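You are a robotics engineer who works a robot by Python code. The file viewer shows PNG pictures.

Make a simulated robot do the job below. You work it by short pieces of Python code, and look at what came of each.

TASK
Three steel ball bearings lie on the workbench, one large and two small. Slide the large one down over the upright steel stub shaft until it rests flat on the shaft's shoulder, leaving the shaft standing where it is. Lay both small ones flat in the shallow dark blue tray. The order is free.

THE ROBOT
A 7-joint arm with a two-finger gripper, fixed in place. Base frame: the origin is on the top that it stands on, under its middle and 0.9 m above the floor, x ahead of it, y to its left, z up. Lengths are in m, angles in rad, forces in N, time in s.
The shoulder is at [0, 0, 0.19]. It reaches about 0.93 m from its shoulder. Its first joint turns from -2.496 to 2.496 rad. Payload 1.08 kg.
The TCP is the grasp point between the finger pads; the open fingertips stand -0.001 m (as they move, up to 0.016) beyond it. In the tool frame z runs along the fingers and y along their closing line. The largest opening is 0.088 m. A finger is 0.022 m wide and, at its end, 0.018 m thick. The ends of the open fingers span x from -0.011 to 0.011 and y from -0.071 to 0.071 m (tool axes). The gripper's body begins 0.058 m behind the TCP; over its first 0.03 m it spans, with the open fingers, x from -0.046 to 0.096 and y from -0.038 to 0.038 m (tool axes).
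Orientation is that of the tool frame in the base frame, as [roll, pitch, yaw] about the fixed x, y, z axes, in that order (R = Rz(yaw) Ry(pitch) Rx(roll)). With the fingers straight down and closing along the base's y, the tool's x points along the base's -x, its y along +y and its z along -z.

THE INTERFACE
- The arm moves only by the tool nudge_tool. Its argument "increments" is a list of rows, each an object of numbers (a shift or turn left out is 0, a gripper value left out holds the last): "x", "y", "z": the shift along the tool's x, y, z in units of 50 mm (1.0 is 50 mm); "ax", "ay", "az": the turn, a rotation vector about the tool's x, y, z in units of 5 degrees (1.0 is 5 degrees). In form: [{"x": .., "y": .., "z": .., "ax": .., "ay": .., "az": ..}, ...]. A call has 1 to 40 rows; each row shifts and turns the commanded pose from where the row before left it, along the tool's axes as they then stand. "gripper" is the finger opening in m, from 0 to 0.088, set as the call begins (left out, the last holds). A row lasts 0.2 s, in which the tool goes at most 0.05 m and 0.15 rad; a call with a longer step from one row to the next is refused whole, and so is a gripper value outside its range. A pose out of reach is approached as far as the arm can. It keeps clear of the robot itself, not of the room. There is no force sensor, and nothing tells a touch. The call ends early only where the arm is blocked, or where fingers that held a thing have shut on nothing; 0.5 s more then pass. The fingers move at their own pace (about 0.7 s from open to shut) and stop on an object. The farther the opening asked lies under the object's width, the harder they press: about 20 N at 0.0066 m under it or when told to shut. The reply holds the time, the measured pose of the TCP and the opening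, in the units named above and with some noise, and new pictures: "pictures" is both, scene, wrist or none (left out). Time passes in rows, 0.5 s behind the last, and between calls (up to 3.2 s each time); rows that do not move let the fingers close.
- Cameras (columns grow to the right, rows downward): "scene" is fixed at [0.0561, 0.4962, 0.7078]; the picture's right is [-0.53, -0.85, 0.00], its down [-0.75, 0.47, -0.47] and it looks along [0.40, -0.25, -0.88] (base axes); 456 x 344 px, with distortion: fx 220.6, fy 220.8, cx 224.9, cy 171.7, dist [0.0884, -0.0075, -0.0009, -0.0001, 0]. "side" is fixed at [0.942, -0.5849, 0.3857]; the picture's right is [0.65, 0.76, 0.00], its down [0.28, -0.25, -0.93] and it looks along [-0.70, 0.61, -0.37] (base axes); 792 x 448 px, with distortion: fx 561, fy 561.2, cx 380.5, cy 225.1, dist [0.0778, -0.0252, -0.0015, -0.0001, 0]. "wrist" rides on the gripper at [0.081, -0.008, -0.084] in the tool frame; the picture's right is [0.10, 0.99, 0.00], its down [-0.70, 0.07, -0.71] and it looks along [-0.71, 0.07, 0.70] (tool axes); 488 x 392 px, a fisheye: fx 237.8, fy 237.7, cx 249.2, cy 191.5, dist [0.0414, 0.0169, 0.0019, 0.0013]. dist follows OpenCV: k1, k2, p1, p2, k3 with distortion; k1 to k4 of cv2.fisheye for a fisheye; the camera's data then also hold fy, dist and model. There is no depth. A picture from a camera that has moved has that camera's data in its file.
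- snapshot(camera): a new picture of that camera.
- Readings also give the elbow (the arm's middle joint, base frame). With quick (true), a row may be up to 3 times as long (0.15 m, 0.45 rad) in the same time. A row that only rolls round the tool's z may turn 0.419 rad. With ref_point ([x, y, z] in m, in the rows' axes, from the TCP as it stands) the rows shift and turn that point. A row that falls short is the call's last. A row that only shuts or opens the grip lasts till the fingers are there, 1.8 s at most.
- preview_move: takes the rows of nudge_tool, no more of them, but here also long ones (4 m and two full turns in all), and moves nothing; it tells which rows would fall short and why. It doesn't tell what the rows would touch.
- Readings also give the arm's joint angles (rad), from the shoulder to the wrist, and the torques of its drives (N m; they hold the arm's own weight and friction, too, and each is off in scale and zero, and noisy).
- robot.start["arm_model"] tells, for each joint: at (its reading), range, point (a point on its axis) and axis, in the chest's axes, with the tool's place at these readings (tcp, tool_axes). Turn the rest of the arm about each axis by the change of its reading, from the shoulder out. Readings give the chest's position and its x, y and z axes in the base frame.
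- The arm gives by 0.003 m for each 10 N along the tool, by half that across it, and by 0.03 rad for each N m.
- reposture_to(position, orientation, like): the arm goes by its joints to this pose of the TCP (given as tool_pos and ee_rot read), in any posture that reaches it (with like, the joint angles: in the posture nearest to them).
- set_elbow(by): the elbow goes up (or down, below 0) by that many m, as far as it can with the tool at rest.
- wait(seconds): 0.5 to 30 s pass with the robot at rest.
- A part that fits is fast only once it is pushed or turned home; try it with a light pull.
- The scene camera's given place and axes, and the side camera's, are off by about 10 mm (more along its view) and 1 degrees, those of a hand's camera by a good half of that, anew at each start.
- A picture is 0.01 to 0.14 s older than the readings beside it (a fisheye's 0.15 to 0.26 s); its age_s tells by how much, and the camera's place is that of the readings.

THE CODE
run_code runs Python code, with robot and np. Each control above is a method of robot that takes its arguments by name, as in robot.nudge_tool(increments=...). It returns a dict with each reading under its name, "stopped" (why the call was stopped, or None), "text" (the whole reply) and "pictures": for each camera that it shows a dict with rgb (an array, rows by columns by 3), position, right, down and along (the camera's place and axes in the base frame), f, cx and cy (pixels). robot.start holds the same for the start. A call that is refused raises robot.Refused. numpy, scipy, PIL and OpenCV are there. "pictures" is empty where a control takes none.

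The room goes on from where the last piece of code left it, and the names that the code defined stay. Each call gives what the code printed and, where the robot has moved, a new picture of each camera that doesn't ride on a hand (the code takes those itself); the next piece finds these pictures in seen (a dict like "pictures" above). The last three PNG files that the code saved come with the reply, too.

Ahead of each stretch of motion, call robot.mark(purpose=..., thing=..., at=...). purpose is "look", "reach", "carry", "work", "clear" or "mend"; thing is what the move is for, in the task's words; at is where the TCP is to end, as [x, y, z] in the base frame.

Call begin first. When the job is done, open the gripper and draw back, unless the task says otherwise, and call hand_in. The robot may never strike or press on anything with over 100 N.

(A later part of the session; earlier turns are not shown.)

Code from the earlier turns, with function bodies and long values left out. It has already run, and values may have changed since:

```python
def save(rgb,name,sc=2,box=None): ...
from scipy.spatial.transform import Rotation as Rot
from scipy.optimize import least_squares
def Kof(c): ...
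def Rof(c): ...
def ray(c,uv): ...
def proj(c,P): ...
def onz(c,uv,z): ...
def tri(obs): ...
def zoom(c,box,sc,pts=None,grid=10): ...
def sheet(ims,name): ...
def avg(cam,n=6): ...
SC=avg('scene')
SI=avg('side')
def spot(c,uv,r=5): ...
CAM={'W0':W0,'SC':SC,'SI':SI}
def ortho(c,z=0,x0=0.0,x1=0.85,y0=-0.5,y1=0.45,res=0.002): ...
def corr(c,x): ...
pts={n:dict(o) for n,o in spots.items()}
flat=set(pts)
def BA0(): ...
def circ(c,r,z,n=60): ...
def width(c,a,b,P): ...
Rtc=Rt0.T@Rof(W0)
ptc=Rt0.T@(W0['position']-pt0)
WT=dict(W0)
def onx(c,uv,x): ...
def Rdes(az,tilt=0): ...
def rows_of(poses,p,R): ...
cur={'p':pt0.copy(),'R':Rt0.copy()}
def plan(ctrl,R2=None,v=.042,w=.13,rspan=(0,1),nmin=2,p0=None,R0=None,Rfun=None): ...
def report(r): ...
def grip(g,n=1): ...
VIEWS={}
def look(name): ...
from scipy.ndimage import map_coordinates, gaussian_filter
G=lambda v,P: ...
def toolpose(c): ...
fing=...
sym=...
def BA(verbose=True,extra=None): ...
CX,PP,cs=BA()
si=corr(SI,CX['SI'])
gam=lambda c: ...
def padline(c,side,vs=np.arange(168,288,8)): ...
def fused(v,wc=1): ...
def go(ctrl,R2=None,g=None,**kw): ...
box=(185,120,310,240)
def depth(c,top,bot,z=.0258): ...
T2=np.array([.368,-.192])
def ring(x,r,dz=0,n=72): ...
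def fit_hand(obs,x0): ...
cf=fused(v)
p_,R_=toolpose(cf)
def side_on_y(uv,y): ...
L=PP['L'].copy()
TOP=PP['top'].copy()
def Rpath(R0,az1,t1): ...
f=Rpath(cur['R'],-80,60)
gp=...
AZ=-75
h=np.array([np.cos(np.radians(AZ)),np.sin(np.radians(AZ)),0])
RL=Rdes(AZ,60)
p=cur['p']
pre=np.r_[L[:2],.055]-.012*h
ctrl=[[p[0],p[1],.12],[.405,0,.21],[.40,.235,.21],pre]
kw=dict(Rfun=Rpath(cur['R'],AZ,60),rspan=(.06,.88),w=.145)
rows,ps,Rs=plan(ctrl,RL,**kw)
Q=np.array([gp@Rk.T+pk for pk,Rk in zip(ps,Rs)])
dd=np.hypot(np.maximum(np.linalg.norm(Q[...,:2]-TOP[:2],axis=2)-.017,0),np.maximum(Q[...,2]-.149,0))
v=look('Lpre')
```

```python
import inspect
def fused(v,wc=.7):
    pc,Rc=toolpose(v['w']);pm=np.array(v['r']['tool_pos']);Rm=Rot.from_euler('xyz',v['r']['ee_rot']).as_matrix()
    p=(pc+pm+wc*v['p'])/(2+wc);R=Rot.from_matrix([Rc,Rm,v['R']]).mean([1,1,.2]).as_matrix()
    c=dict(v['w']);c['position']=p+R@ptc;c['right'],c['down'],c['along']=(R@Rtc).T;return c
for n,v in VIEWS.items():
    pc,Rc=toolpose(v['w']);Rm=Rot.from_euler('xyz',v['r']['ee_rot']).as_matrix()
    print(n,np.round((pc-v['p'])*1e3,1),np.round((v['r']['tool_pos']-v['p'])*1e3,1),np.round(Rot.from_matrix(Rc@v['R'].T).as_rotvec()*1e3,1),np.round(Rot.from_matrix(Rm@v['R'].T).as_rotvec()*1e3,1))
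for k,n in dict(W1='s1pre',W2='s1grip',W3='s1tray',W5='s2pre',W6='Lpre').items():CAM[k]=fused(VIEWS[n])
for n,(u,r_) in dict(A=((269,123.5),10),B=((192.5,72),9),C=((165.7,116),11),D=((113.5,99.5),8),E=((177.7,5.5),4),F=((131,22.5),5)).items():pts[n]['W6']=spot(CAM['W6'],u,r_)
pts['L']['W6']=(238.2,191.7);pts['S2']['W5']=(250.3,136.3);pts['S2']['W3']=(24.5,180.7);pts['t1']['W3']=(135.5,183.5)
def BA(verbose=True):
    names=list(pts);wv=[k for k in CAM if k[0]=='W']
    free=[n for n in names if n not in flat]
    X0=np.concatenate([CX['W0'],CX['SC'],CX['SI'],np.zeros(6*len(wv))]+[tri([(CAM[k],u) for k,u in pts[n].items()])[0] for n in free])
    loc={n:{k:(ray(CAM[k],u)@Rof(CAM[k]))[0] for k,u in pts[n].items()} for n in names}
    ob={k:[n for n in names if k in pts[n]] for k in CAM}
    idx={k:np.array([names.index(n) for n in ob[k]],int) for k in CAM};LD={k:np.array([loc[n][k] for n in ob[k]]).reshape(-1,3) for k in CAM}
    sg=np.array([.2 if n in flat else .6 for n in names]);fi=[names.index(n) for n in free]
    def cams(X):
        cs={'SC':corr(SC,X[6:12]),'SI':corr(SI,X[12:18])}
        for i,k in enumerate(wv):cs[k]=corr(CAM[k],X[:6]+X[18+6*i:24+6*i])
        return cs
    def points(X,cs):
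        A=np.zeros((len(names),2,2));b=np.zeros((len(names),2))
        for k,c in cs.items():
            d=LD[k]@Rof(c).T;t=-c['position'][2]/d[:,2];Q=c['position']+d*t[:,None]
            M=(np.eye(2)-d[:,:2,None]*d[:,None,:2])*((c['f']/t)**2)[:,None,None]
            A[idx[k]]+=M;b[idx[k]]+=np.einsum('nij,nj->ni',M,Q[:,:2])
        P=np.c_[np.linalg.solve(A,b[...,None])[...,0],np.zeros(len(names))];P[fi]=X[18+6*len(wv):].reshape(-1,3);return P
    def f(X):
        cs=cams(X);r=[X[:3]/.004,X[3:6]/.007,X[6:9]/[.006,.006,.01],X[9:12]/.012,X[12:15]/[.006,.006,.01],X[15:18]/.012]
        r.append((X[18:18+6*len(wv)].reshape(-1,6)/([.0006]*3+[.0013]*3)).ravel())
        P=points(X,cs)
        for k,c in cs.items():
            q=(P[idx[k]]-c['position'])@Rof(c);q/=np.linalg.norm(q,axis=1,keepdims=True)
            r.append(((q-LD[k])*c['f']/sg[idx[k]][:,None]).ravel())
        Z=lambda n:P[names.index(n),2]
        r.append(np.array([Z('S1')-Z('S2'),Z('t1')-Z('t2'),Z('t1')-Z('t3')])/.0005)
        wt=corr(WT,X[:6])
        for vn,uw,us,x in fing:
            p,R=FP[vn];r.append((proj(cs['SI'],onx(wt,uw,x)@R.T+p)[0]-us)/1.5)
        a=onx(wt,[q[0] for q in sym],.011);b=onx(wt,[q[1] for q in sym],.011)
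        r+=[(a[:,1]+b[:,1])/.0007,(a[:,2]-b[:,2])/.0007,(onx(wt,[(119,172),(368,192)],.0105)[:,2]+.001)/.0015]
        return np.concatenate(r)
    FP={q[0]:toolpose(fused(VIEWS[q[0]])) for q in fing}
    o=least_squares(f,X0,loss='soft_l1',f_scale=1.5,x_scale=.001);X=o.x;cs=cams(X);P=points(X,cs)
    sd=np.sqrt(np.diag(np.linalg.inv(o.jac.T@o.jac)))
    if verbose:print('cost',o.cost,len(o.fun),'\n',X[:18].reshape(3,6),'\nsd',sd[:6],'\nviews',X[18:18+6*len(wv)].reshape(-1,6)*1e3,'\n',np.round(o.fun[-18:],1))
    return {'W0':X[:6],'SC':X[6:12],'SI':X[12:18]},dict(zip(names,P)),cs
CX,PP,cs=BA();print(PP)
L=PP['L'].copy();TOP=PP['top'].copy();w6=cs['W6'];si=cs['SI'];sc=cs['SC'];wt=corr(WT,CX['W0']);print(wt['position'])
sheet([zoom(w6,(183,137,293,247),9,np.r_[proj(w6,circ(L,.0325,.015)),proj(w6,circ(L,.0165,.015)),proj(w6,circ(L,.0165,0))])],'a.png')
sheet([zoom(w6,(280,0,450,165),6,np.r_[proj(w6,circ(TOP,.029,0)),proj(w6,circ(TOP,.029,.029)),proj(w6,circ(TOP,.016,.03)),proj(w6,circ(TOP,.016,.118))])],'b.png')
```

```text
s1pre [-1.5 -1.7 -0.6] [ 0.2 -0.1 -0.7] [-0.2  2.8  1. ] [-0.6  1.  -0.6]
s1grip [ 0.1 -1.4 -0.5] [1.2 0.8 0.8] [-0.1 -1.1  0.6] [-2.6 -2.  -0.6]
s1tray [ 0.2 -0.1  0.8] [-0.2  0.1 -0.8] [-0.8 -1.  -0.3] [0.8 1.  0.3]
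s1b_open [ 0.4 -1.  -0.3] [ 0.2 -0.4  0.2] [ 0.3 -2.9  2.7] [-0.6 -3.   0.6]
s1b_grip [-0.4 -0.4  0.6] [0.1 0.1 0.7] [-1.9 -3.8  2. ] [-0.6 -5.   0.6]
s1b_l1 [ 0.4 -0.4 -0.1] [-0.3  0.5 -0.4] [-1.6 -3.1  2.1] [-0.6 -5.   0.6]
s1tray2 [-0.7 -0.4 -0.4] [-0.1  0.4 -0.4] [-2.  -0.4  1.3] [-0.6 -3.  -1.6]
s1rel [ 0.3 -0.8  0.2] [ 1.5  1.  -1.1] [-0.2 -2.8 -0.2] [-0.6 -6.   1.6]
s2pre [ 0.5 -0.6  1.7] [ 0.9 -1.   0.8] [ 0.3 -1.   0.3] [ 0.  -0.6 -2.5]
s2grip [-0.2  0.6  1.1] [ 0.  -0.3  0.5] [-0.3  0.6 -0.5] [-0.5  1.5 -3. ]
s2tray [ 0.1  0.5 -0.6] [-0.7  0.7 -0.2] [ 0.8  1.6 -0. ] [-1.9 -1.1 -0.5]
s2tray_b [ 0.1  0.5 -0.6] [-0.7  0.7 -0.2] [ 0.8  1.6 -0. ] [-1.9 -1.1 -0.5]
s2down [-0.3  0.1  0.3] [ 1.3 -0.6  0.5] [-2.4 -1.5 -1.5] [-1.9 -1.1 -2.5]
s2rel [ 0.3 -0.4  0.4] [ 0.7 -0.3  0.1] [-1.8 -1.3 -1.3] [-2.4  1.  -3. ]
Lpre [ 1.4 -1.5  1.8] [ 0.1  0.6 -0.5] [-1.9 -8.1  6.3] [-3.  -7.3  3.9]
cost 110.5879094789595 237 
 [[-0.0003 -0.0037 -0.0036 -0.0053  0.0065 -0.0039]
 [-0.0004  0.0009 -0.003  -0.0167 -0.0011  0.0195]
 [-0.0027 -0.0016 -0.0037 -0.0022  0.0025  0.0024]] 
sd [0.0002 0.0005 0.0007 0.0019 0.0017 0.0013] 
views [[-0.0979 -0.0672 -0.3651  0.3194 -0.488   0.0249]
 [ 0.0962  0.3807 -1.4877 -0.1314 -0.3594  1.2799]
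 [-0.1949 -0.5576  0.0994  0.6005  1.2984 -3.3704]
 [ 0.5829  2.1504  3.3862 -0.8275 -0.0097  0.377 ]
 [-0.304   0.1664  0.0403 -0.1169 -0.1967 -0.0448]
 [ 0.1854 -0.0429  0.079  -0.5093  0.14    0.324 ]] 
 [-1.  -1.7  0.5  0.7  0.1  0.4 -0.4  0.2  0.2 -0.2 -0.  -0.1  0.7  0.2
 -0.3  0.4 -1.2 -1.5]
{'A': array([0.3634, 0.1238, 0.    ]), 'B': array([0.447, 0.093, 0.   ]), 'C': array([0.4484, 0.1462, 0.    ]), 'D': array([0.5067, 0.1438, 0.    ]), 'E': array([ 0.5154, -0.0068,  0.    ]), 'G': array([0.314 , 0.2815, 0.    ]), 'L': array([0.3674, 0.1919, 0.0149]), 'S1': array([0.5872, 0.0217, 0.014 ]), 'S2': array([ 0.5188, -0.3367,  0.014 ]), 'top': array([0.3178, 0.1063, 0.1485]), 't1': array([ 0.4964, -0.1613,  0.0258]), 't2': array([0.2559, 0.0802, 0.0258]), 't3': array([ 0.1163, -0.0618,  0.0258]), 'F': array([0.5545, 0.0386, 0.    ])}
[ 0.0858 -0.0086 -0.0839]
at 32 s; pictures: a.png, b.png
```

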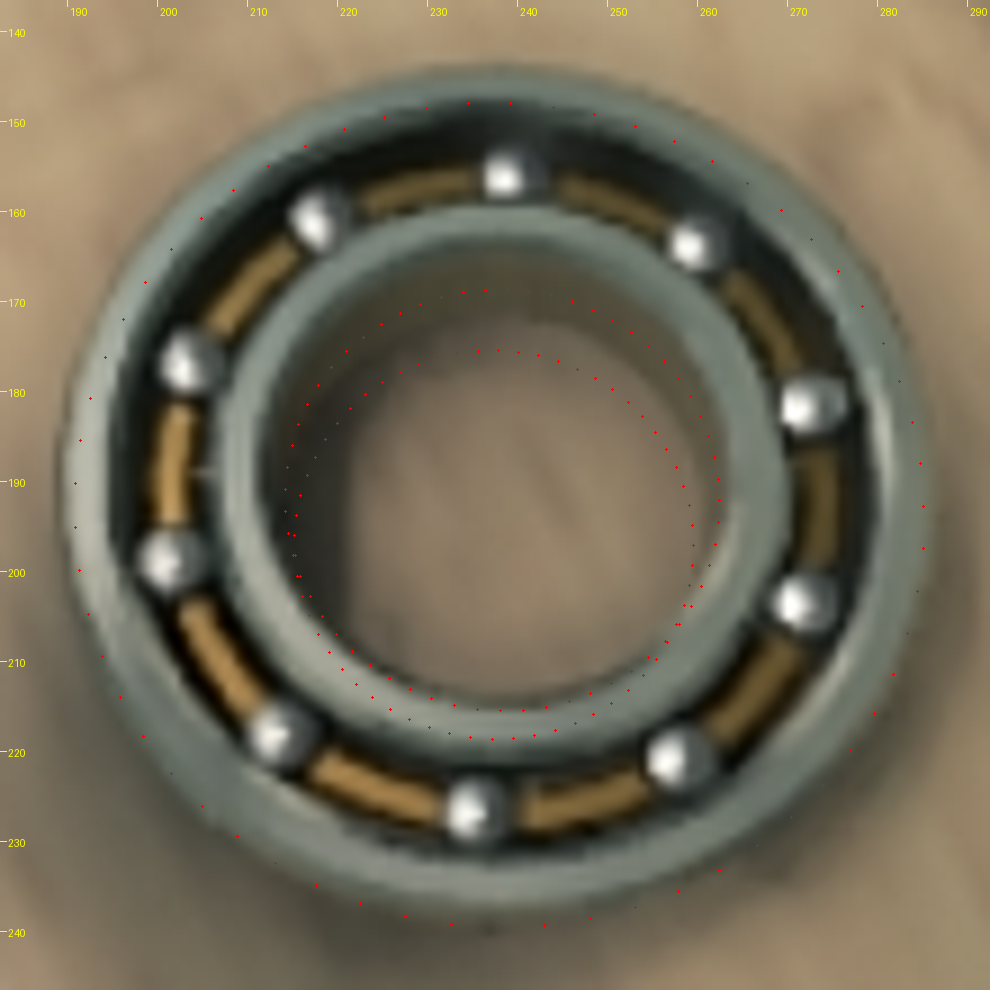

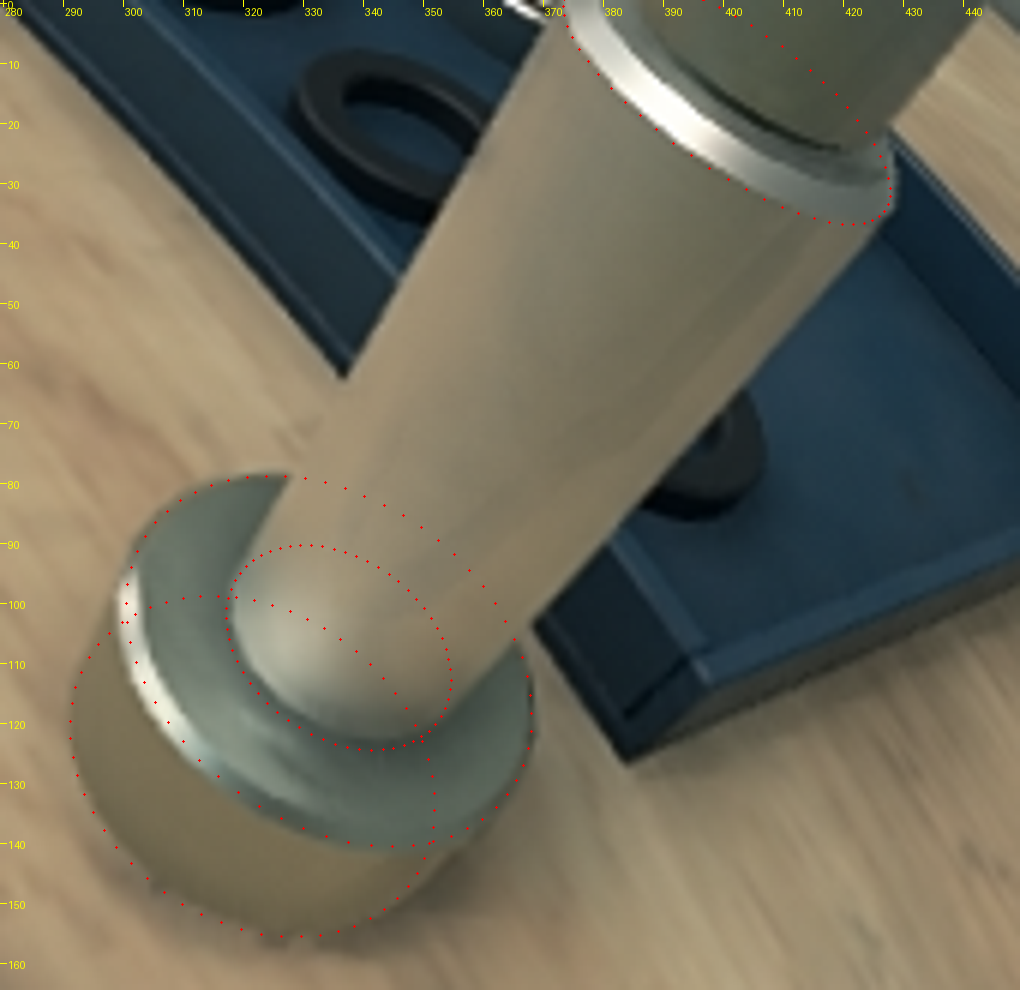

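```python
for n in pts:print(n,{k:np.round(proj(cs[k],PP[n])[0]-u,1).tolist() for k,u in pts[n].items()})
```

```text
A {'W0': [-0.1, -0.1], 'SC': [0.1, -0.0], 'SI': [-0.1, -0.0], 'W3': [-0.0, 0.3], 'W6': [0.1, 0.1]}
B {'W0': [-0.0, 0.0], 'SC': [0.0, -0.1], 'SI': [-0.0, 0.0], 'W3': [0.1, -0.1], 'W6': [-0.1, -0.0]}
C {'W0': [-0.0, -0.1], 'SC': [-0.1, -0.0], 'SI': [-0.0, 0.1], 'W3': [-0.1, -0.1], 'W6': [-0.0, 0.1]}
D {'W0': [0.1, 0.1], 'SC': [-0.0, -0.0], 'SI': [0.1, 0.1], 'W1': [0.1, -0.1], 'W3': [0.0, -0.0], 'W6': [-0.0, -0.2]}
E {'W0': [0.0, -0.1], 'SC': [-0.0, 0.1], 'SI': [-0.0, -0.1], 'W1': [0.8, -0.6], 'W2': [-0.6, 0.4], 'W6': [-0.0, 0.1]}
G {'SC': [-0.0, -0.0], 'SI': [-0.0, -0.0]}
L {'W0': [0.3, 0.1], 'SC': [0.1, 0.1], 'SI': [0.5, 0.1], 'W6': [0.3, -0.2]}
S1 {'W0': [-0.4, 1.0], 'SC': [0.1, 0.0], 'SI': [0.2, 0.1], 'W1': [0.1, -0.2]}
S2 {'SC': [0.3, 0.2], 'SI': [0.3, 0.1], 'W5': [-0.2, 0.1], 'W3': [0.2, 0.1]}
top {'SC': [-0.1, -0.0], 'SI': [-0.0, -0.0]}
t1 {'SC': [-0.1, -0.2], 'SI': [-0.6, 0.0], 'W3': [0.3, 0.3]}
t2 {'SC': [0.7, 0.1], 'SI': [0.3, 0.1]}
t3 {'SC': [-0.0, 0.1], 'SI': [-0.0, 0.1]}
F {'W1': [-2.5, 2.8], 'W0': [0.0, -0.0], 'W2': [1.9, -2.1], 'W6': [0.1, 0.1]}
at 32 s; pictures: none, as the robot has not moved
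```

```python
pts['L']['W6']=(238,189.7);pts['F'].pop('W1');pts['F'].pop('W2')
for n in pts:pts[n].pop('W3',None)
CAM.pop('W3')
CX,PP,cs=BA();L=PP['L'].copy();TOP=PP['top'].copy();w6=cs['W6'];si=cs['SI'];sc=cs['SC'];wt=corr(WT,CX['W0']);print(wt['position'],L,TOP)
def edges(c,P,Pout,sign=0,rng=2.5,sig=.5):
    im=np.asarray(c['rgb'],float);q=proj(c,P);nn=proj(c,Pout)-q;nn/=np.linalg.norm(nn,axis=1,keepdims=True)
    ts=np.arange(-rng,rng+.01,.1);S=q[:,None]+ts[None,:,None]*nn[:,None]
    pr=np.stack([map_coordinates(gaussian_filter(im[...,k],sig),[S[...,1],S[...,0]],order=3) for k in range(3)],-1)
    g=np.gradient(pr,axis=1)*10;g=np.linalg.norm(g,axis=2) if sign==0 else sign*g.mean(2)
    i=g.argmax(1);ok=(i>0)&(i<len(ts)-1);return (q+ts[i][:,None]*nn)[ok],g.max(1)[ok]
def fitcirc(c,ctr,r,z,sign=0,ang=None,rng=2.,it=3):
    x=np.r_[ctr[:2],r];a=np.radians(np.arange(0,360,4.) if ang is None else ang)
    for _ in range(it):
        C=lambda r:np.c_[x[0]+r*np.cos(a),x[1]+r*np.sin(a),np.full(len(a),z)]
        uv,g=edges(c,C(x[2]),C(x[2]+1e-4),sign,rng);Q=onz(c,uv,z)
        o=least_squares(lambda y:(np.linalg.norm(Q[:,:2]-y[:2],axis=1)-y[2])*1e4,x,loss='soft_l1',x_scale=1e-3);x=o.x
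    return x,np.median(abs(o.fun))*.1,uv
U=[]
for n,r_,z,sg,ang in [('race in',.0293,.014,1,None),('inner out',.021,.014,-1,None),('OD',.033,.014,0,None),('bore bottom',.0168,0.001,-1,np.arange(-150,0,4.)),('bore top',.0168,.014,0,np.arange(30,190,4.))]:
    x,e,uv=fitcirc(w6,L,r_,z,sg,ang);U.append(uv);print(n,np.round(x*1e3,2),e,'r about L',np.median(np.linalg.norm(onz(w6,uv,z)[:,:2]-L[:2],axis=1))*1e3)
def shaft_edges(c,ctr,r,zs,rng=2.5):
    d=np.array(ctr[:2])-c['position'][:2];D=np.linalg.norm(d);a=np.arctan2(d[1],d[0]);out=[]
    for sgn in(-1,1):
        b=a+sgn*(np.pi/2+np.arcsin(r/D));n=np.array([np.cos(b),np.sin(b),0]);P=np.c_[np.full(len(zs),ctr[0]),np.full(len(zs),ctr[1]),zs]+r*n
        uv,g=edges(c,P,P+1e-4*n,0,rng);dd=ray(c,uv)[:,:2];dd/=np.linalg.norm(dd,axis=1,keepdims=True)
        out.append((uv,dd[:,1]*d[0]-dd[:,0]*d[1]))
    return out
for c in (w6,si):
    o=shaft_edges(c,TOP,.016,np.arange(.04,.112,.003));print([np.round(np.percentile(x[1],[20,50,80])*1e3,2) for x in o])
print('shoulder',fitcirc(w6,TOP,.029,.029,0,np.r_[np.arange(-70,-10,3.),np.arange(120,200,3.)])[:2])
sheet([zoom(w6,(183,137,293,247),9,np.concatenate(U))],'a.png')
```

```text
cost 13.681932255614576 207 
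 [[-0.0004 -0.0038 -0.0039 -0.0046  0.0071 -0.0039]
 [-0.0003  0.0007 -0.0014 -0.0168 -0.0008  0.0183]
 [-0.0015 -0.0013 -0.0021 -0.0021  0.0017  0.0022]] 
sd [0.0003 0.0006 0.0007 0.0023 0.0019 0.0015] 
views [[-0.2047  0.0885 -0.0771 -0.0832 -0.3095 -0.295 ]
 [ 0.5783  0.2019 -0.7796  0.1704  0.5281  0.5213]
 [-0.2626  0.2946  0.1579 -0.1514 -0.0793 -0.1038]
 [-0.0144  0.0031  0.0009 -0.0022 -0.0098 -0.0023]
 [ 0.0427  0.1184  0.5742 -0.5049  0.0633 -0.0462]] 
 [-1.  -1.6  0.5  0.8  0.2  0.3 -0.4  0.2  0.2 -0.3 -0.1 -0.1  0.6  0.2
 -0.2  0.4 -1.  -1.3]
[ 0.0861 -0.0087 -0.0841] [0.3681 0.1908 0.0149] [0.3182 0.1062 0.1482]
race in [369.21 189.59  29.8 ] 0.3596238546462443 r about L 29.604186382903784
inner out [368.33 190.22  22.15] 0.1749071022205326 r about L 22.07919848186846
OD [368.38 191.27  31.95] 0.5660547483355913 r about L 31.94467141738132
bore bottom [367.34 187.84  15.01] 0.1786318526758148 r about L 17.70266014933064
bore top [368.46 190.83  17.65] 0.20823242589552812 r about L 17.60562042309171
[array([-16.69, -16.64, -16.54]), array([16.05, 16.11, 16.21])]
[array([-16.68, -16.51, -16.17]), array([16.48, 16.87, 17.22])]
shoulder (array([0.3182, 0.1068, 0.0298]), np.float64(0.16979876161726803))
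at 32 s; pictures: a.png
```

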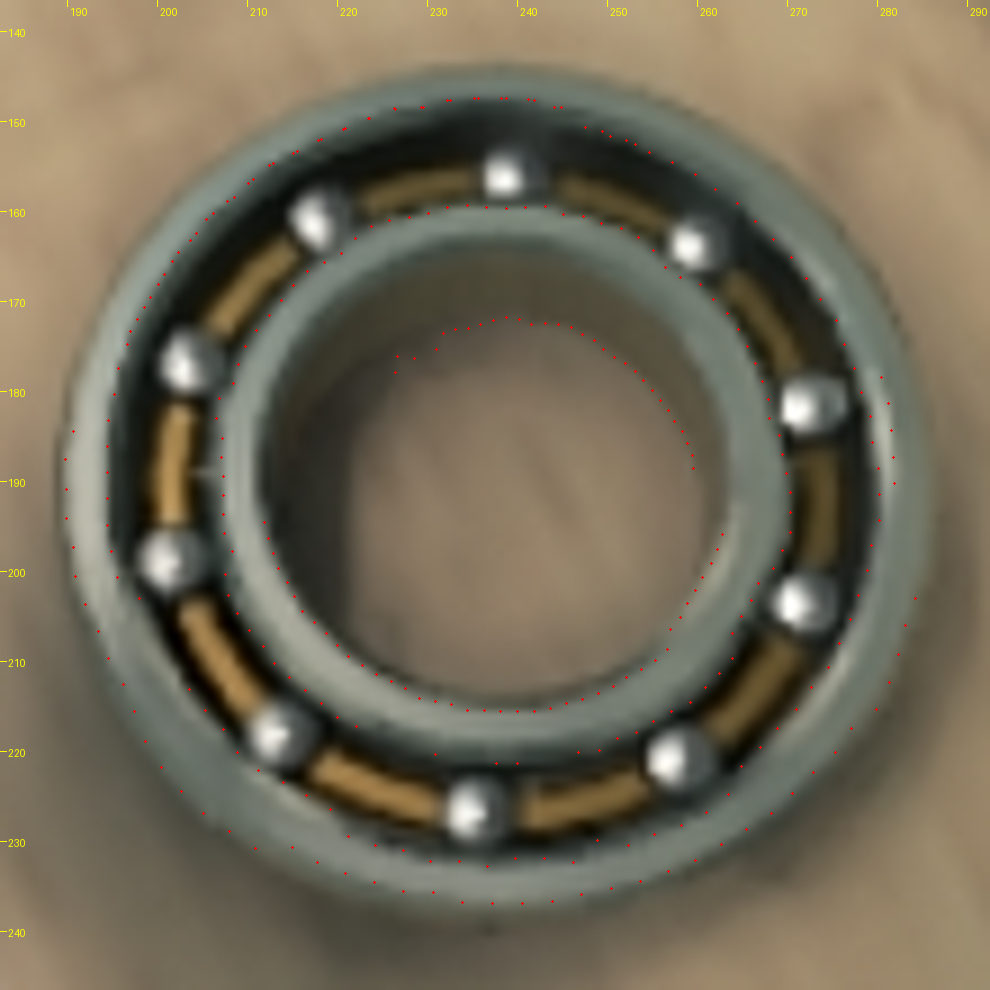

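```python
L=np.array([.3683,.1906,.0149])
tgt=np.r_[L[:2],.018]-.0015*h
robot.mark(purpose='reach',thing='large bearing',at=list(tgt))
go([tgt],v=.018)
look('Lopen')
grip(0.0)
v=look('Lgrip')
sheet([zoom(VIEWS[n]['w'],(115,110,385,320),3) for n in('Lopen','Lgrip')],'a.png')
sheet([zoom(VIEWS[n]['si'],(455,170,545,245),9) for n in('Lopen','Lgrip')],'b.png')
```

```text
t 33.7 stopped None pos [0.368, 0.1929, 0.0183] err mm [0.1 0.9 0.3] rot err [-0.003  -0.0073  0.0039] w 0.0786 
 q [-1.061, 0.518, 0.112, 0.227, -0.826, 0.494, -0.55] tau [-1.11, -9.47, 0.32, -1.26, -0.54, 0.28, -0.08]
t 34.7 stopped None pos [0.368, 0.1929, 0.0184] err mm [0.1 0.9 0.4] rot err [ 0.0003 -0.0044  0.0024] w 0.0621 
 q [-1.059, 0.52, 0.11, 0.225, -0.82, 0.494, -0.555] tau [-1.31, -8.91, 0.71, -0.44, -0.46, 0.78, -0.11]
at 35 s; pictures: scene, side, a.png, b.png
```

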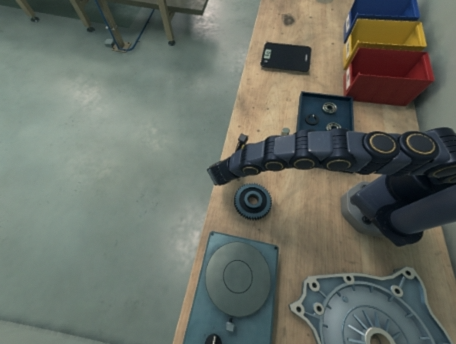

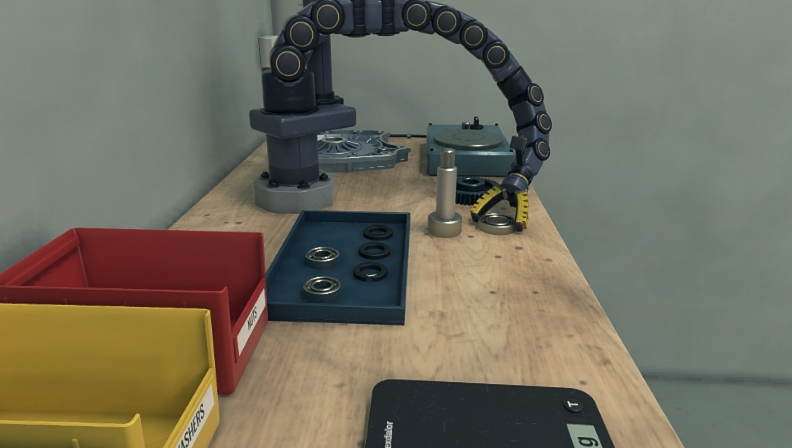

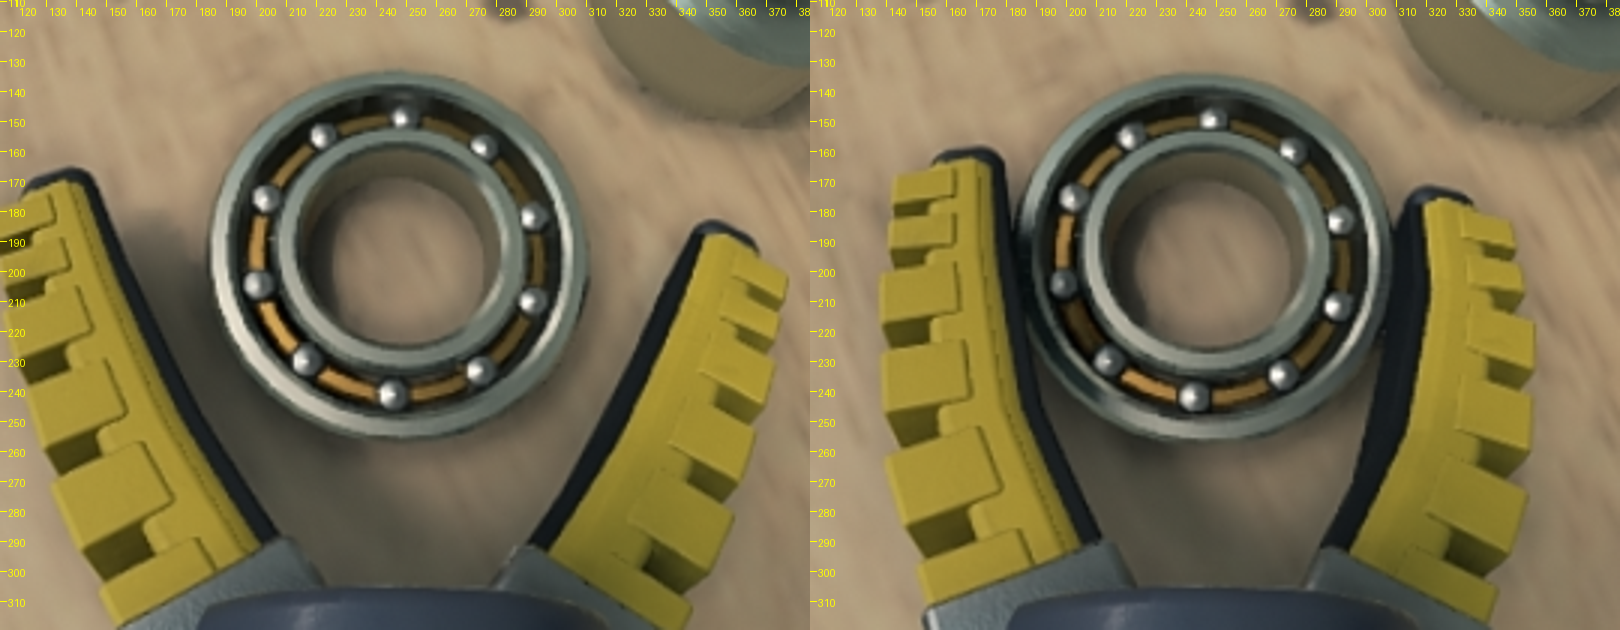

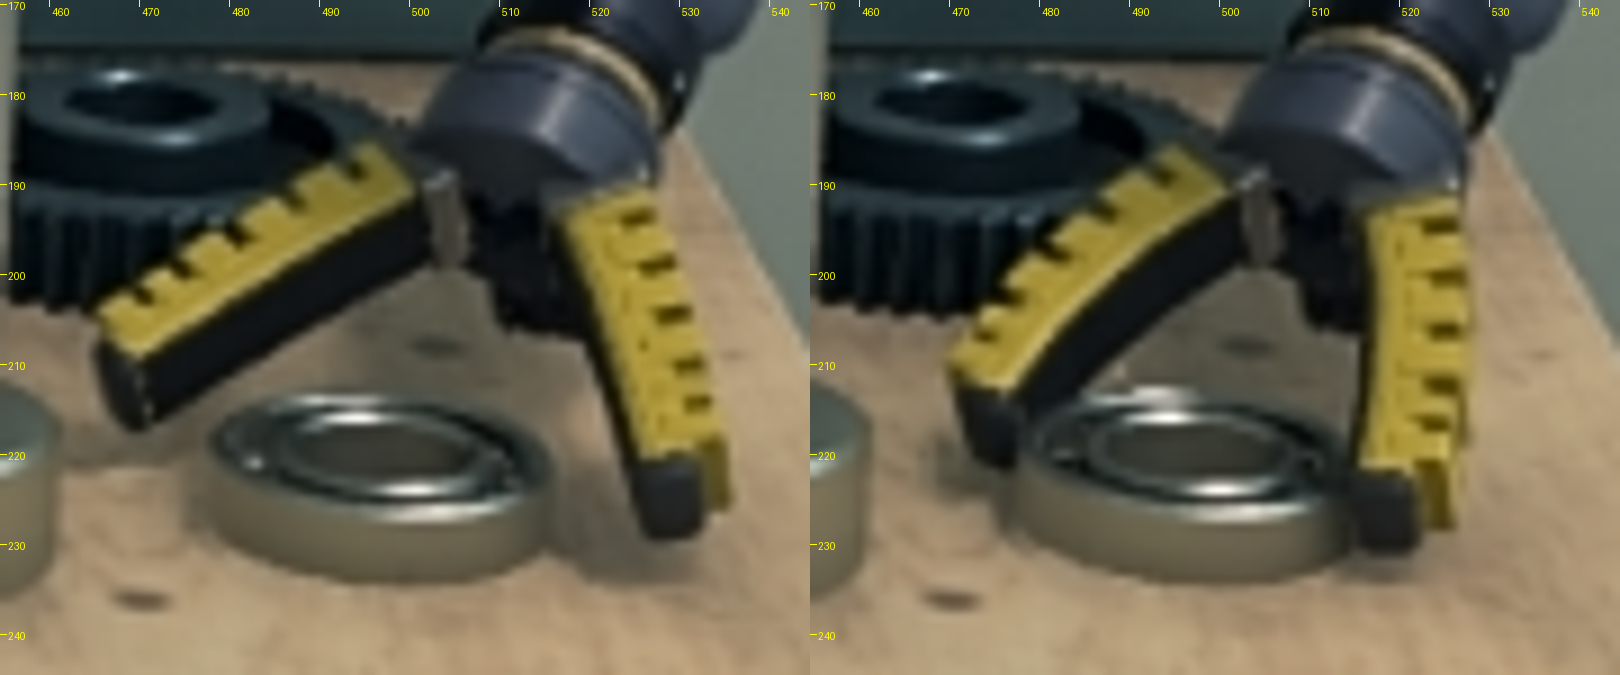

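```python
robot.mark(purpose='carry',thing='large bearing',at=[TOP[0],TOP[1],.048])
go([cur['p']+[0,0,.012]],v=.006)
v=look('Ll1')
sheet([zoom(VIEWS[n]['w'],(165,120,330,270),5) for n in('Lgrip','Ll1')],'a.png')
sheet([zoom(VIEWS[n]['si'],(455,170,545,245),9) for n in('Lgrip','Ll1')],'b.png')
```

```text
t 35.9 stopped None pos [0.3677, 0.1928, 0.0296] err mm [-0.2  0.8 -0.4] rot err [-0.0048 -0.0005 -0.0014] w 0.0615 
 q [-1.054, 0.506, 0.108, 0.234, -0.827, 0.497, -0.555] tau [-1.25, -11.34, 0.33, -1.87, -0.72, 1.43, -0.12]
at 36 s; pictures: scene, side, a.png, b.png
```

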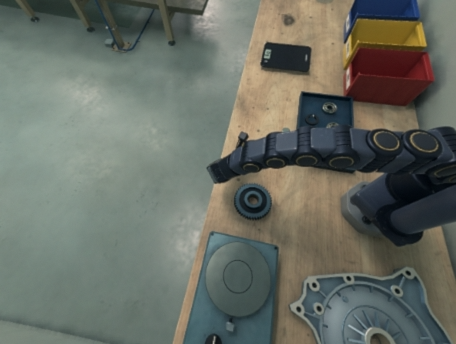

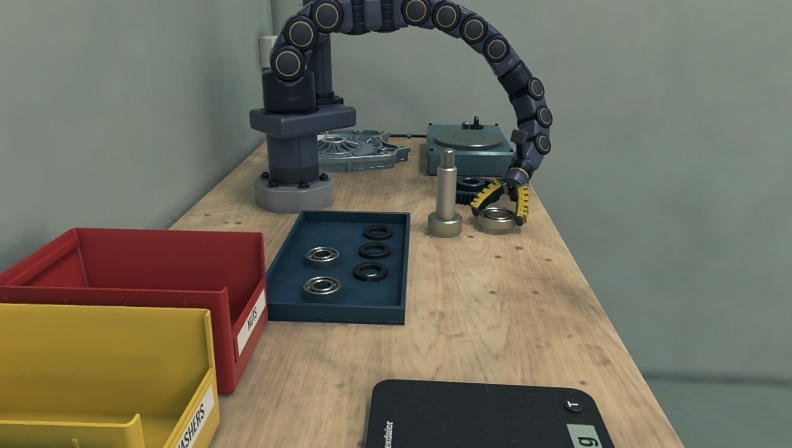

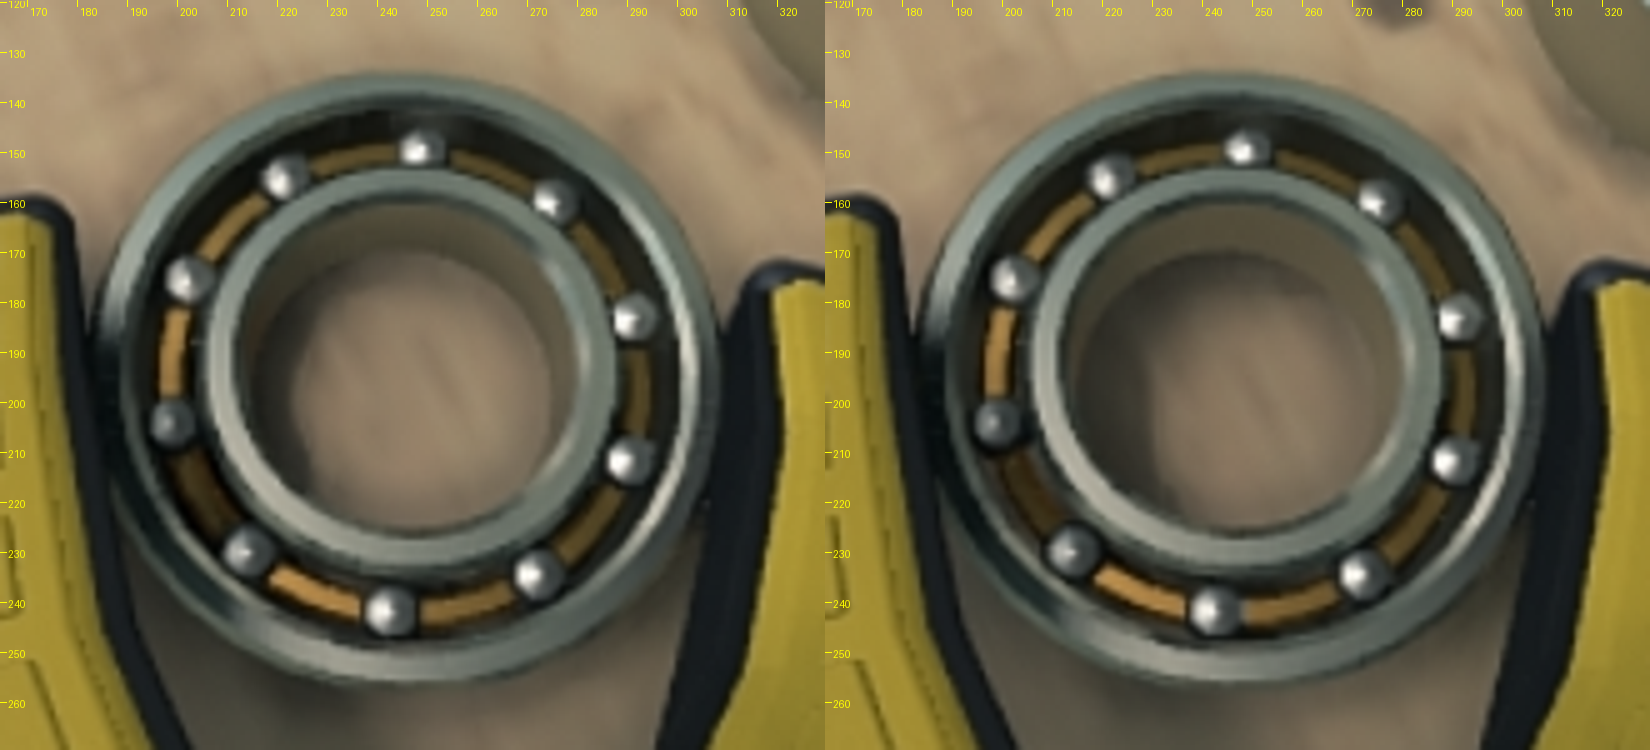

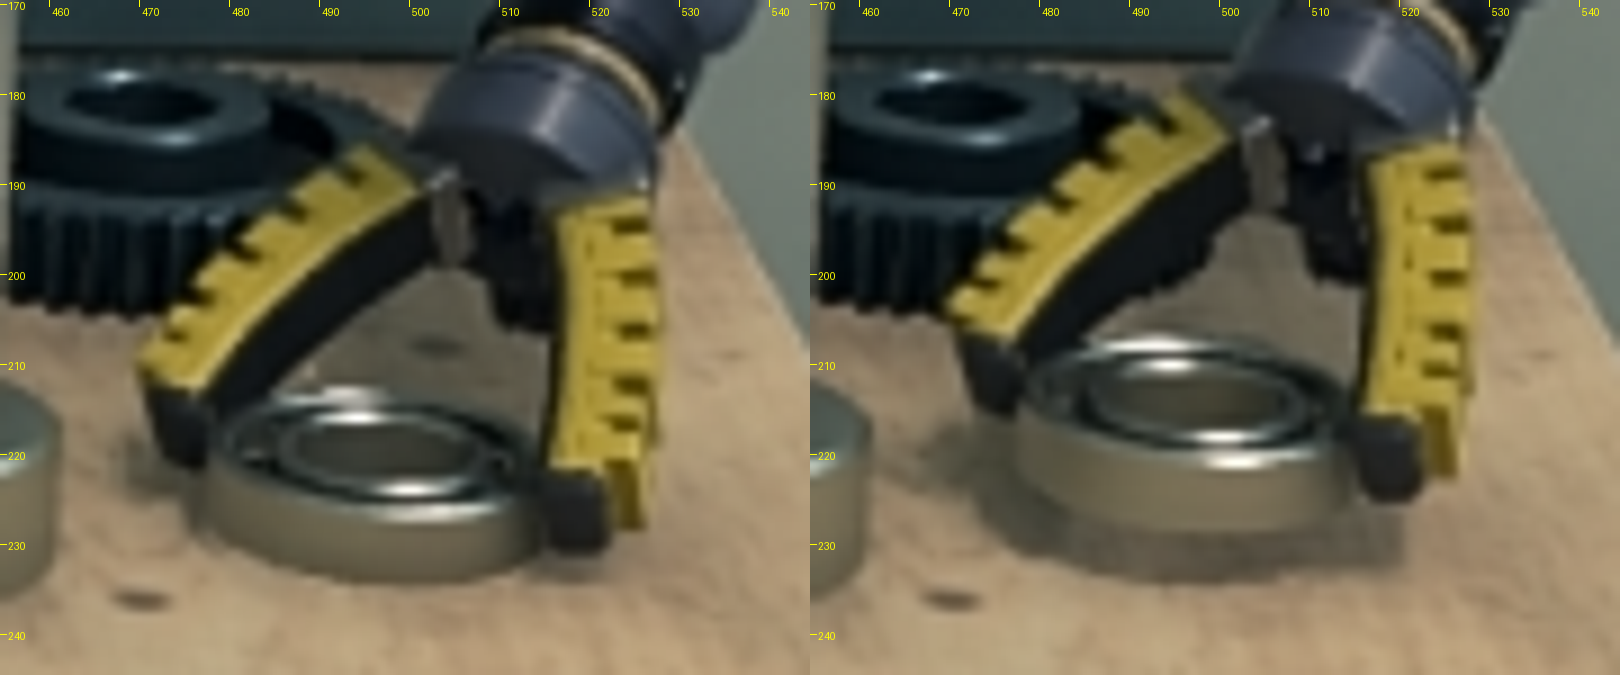

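```python
vg=VIEWS['Lgrip'];wg=corr(fused(vg),CX['W0']);pg,Rg=toolpose(fused(vg))
xg,e,_=fitcirc(wg,L,.022,.014,-1);print(xg,e)
off=np.r_[xg[:2],.0149]-pg;Bt=Rg.T@off;print('bearing top centre from TCP',off,Bt)
SH=np.array([.3182,.1065]);p=cur['p'];e_=np.r_[SH-off[:2],.174];d=e_-p;d[2]=0
ctrl=[[p[0],p[1],.11],[p[0],p[1],.187],np.r_[(p+.6*d)[:2],.187],np.r_[e_[:2],.187],e_]
rows,ps,Rs=plan(ctrl,v=.015)
gp2=np.r_[np.array([[x,y,.015] for x in(-.011,.011) for y in(-.052,-.034,.034,.052)]),(np.r_[circ([0,0],.0335,-.015),circ([0,0],.02,-.015)]+off)@Rg]
Q=np.array([gp2@Rk.T+pk for pk,Rk in zip(ps,Rs)]);dd=np.hypot(np.maximum(np.linalg.norm(Q[...,:2]-SH,axis=2)-.0165,0),np.maximum(Q[...,2]-.1485,0));print(np.round(dd.min(1),3))
assert dd[:-2].min()>.012
go(ctrl,v=.015)
v=look('Lover')
save(v['w']['rgb'].astype(np.uint8),'a.png',2)
sheet([zoom(v['si'],(405,85,500,185),9)],'b.png')
```

```text
[0.3685 0.1902 0.0218] 0.05882928180186118
bearing top centre from TCP [ 0.0002 -0.0022 -0.0036] [-0.002   0.0004  0.0037]
[0.038 0.038 0.038 0.038 0.038 0.038 0.038 0.038 0.038 0.04  0.042 0.035
 0.026 0.02  0.02  0.02  0.018 0.011 0.008]
t 40.0 stopped None pos [0.3191, 0.1072, 0.1745] err mm [ 1.1 -1.5  0.5] rot err [-0.0026 -0.001   0.0005] w 0.0615 
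 q [-0.932, 0.283, 0.082, 0.452, -0.93, 0.469, -0.354] tau [-1.19, -10.59, -1.23, -1.24, -0.45, 1.6, -0.1]
at 40 s; pictures: scene, side, a.png, b.png
```

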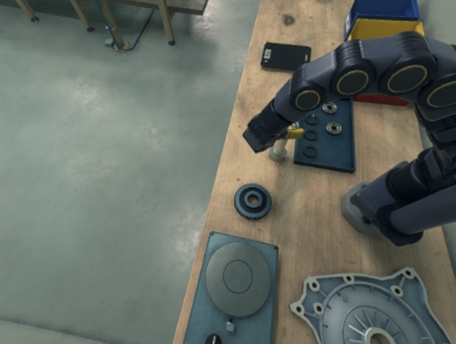

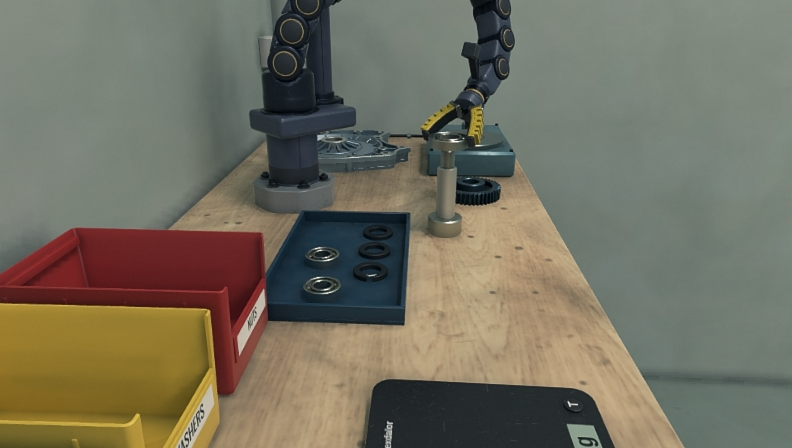

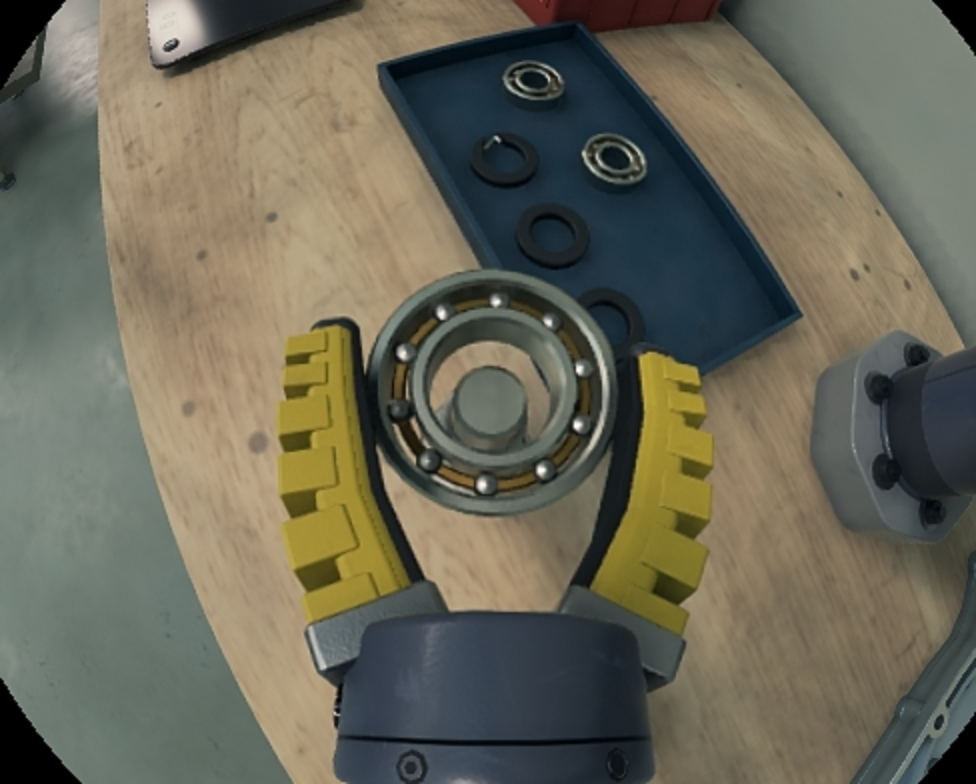

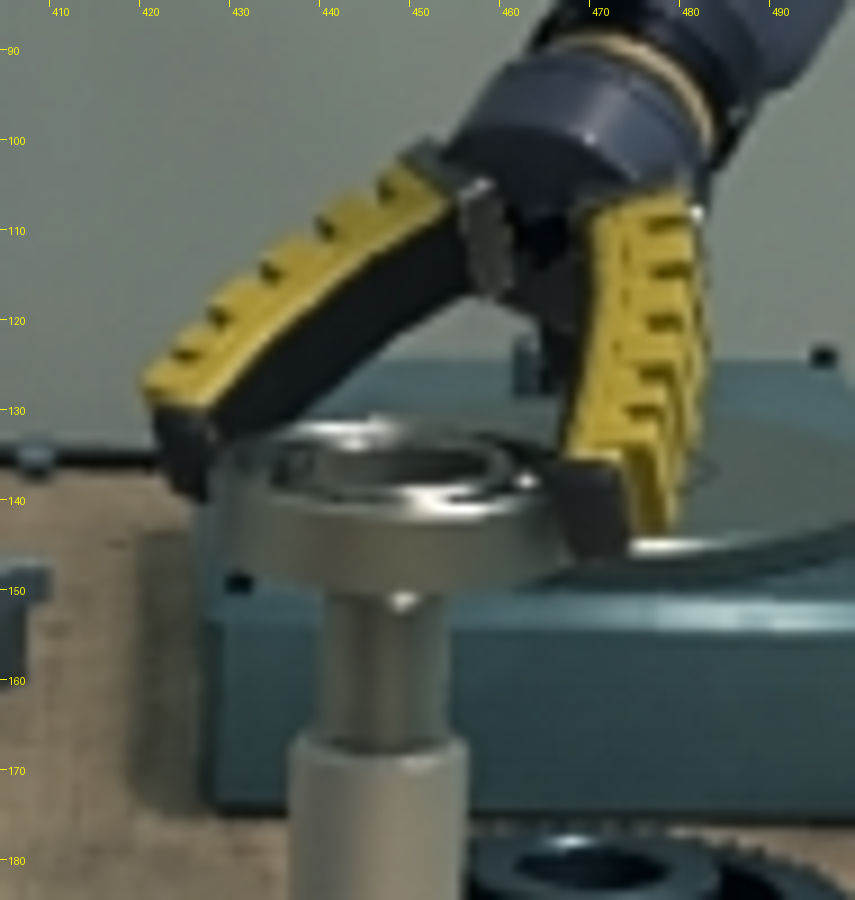

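```python
def align(name,guess=None,rng=2.5,sc_=7,box=(170,110,325,270)):
    v=VIEWS[name];cf=fused(v);w=corr(cf,CX['W0']);p,R=toolpose(cf);B=p+R@Bt
    xb,eb,u1=fitcirc(w,B,.0218,B[2]-.0009,-1)
    xs,es,u2=fitcirc(w,SH if guess is None else guess,.0117,.1472,0,np.arange(-165,20,3.),rng=rng)
    xi,ei,u3=fitcirc(w,B,.0172,B[2]-.014,0,np.arange(-160,10,3.))
    print('B pred',B*1e3,'fit',xb*1e3,eb,'\nshaft',xs*1e3,es,'\nbore bottom',xi*1e3,ei,'r about centre',np.median(np.linalg.norm(onz(w,u3,B[2]-.014)[:,:2]-xb[:2],axis=1))*1e3,'\nshaft-bearing mm',(xs[:2]-xb[:2])*1e3)
    return w,xb,xs,zoom(w,box,sc_,np.r_[u1,u3,proj(w,circ(xs,xs[2],.1472))])
w,xb,xs,im=align('Lover');sheet([im],'a.png')
sheet([zoom(VIEWS[n]['w'],(165,120,330,270),5) for n in('Ll1','Lover')],'b.png')
for n,u,r_ in [('C',(129,221),6),('D',(94,204.5),5),('E',(135.7,108.7),4),('F',(101,127.7),4)]:
    u=spot(w,u,r_);print(n,np.round(proj(w,PP[n])[0]-u,2))
```

```text
B pred [318.9755 105.5129 171.2975] fit [318.9568 105.5203  21.7532] 0.06978050210054364 
shaft [318.4298 105.4309  11.9163] 0.0664070895467269 
bore bottom [319.4241 106.1561  16.8209] 0.13667763012511355 r about centre 16.485672900701996 
shaft-bearing mm [-0.5269 -0.0893]
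C [0.45 0.4 ]
D [0.36 0.09]
E [0.06 0.2 ]
F [0.13 0.36]
at 40 s; pictures: a.png, b.png
```

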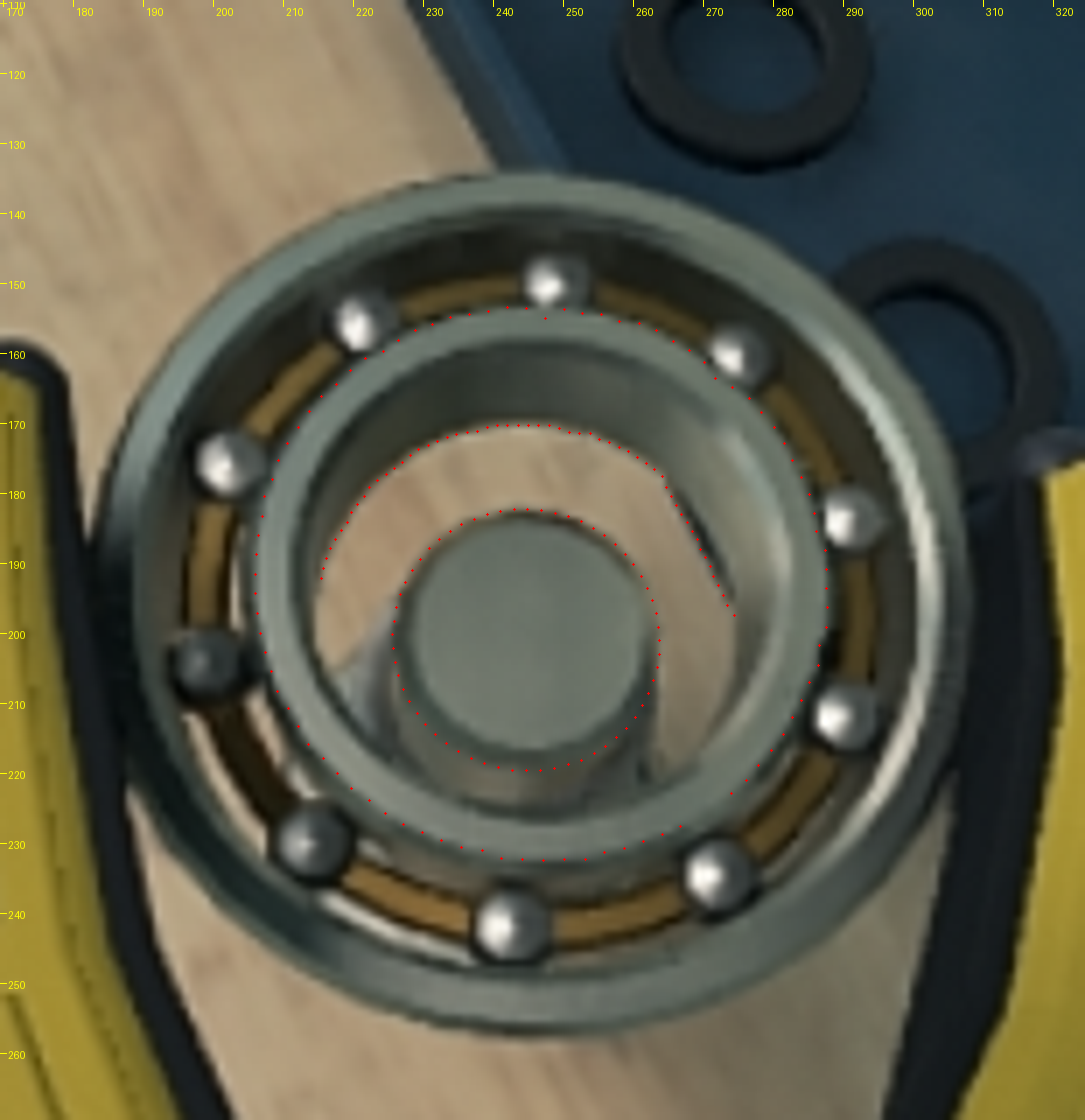

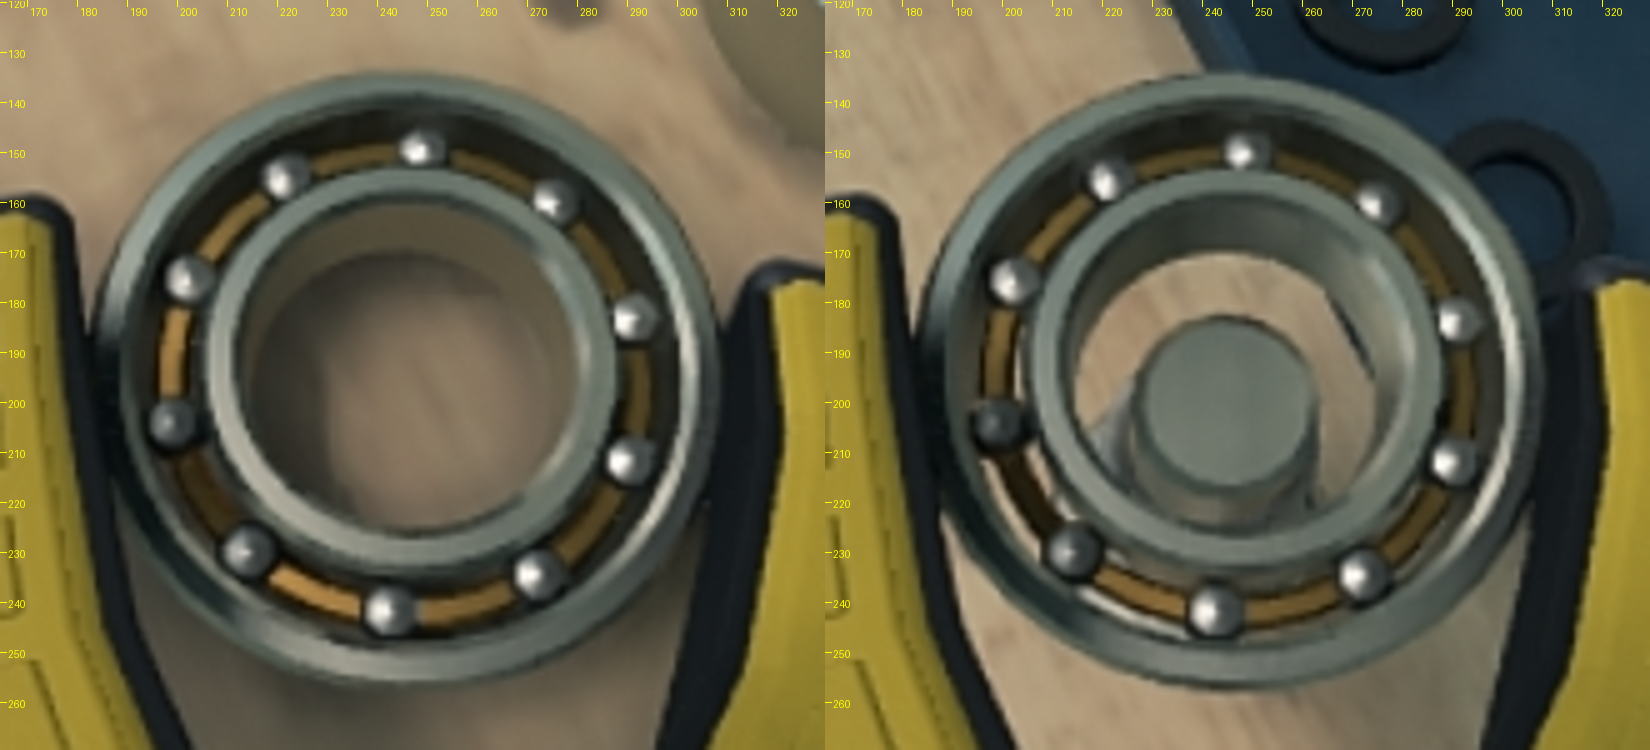

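```python
p=cur['p']
go([[p[0]-.0005,p[1]-.0001,.1425]],v=.008)
v=look('Lpilot')
w,xb,xs,im=align('Lpilot');sheet([im],'a.png')
sheet([zoom(v['si'],(405,100,500,200),9)],'b.png')
```

```text
t 41.5 stopped None pos [0.3177, 0.1078, 0.1422] err mm [ 0.2 -0.8 -0.3] rot err [-0.0033 -0.0022  0.0012] w 0.0615 
 q [-0.922, 0.316, 0.068, 0.447, -0.923, 0.449, -0.309] tau [-0.99, -10.34, -1.15, -0.81, -0.38, 1.66, -0.09]
B pred [318.6785 106.2086 138.9986] fit [318.6621 106.2253  21.7499] 0.06514485241177795 
shaft [318.69   108.3554  12.8047] 0.2936890939689305 
bore bottom [318.7471 103.4281  16.2806] 0.37974471793795 r about centre 18.152197685072533 
shaft-bearing mm [0.0279 2.1301]
at 42 s; pictures: scene, side, a.png, b.png
```

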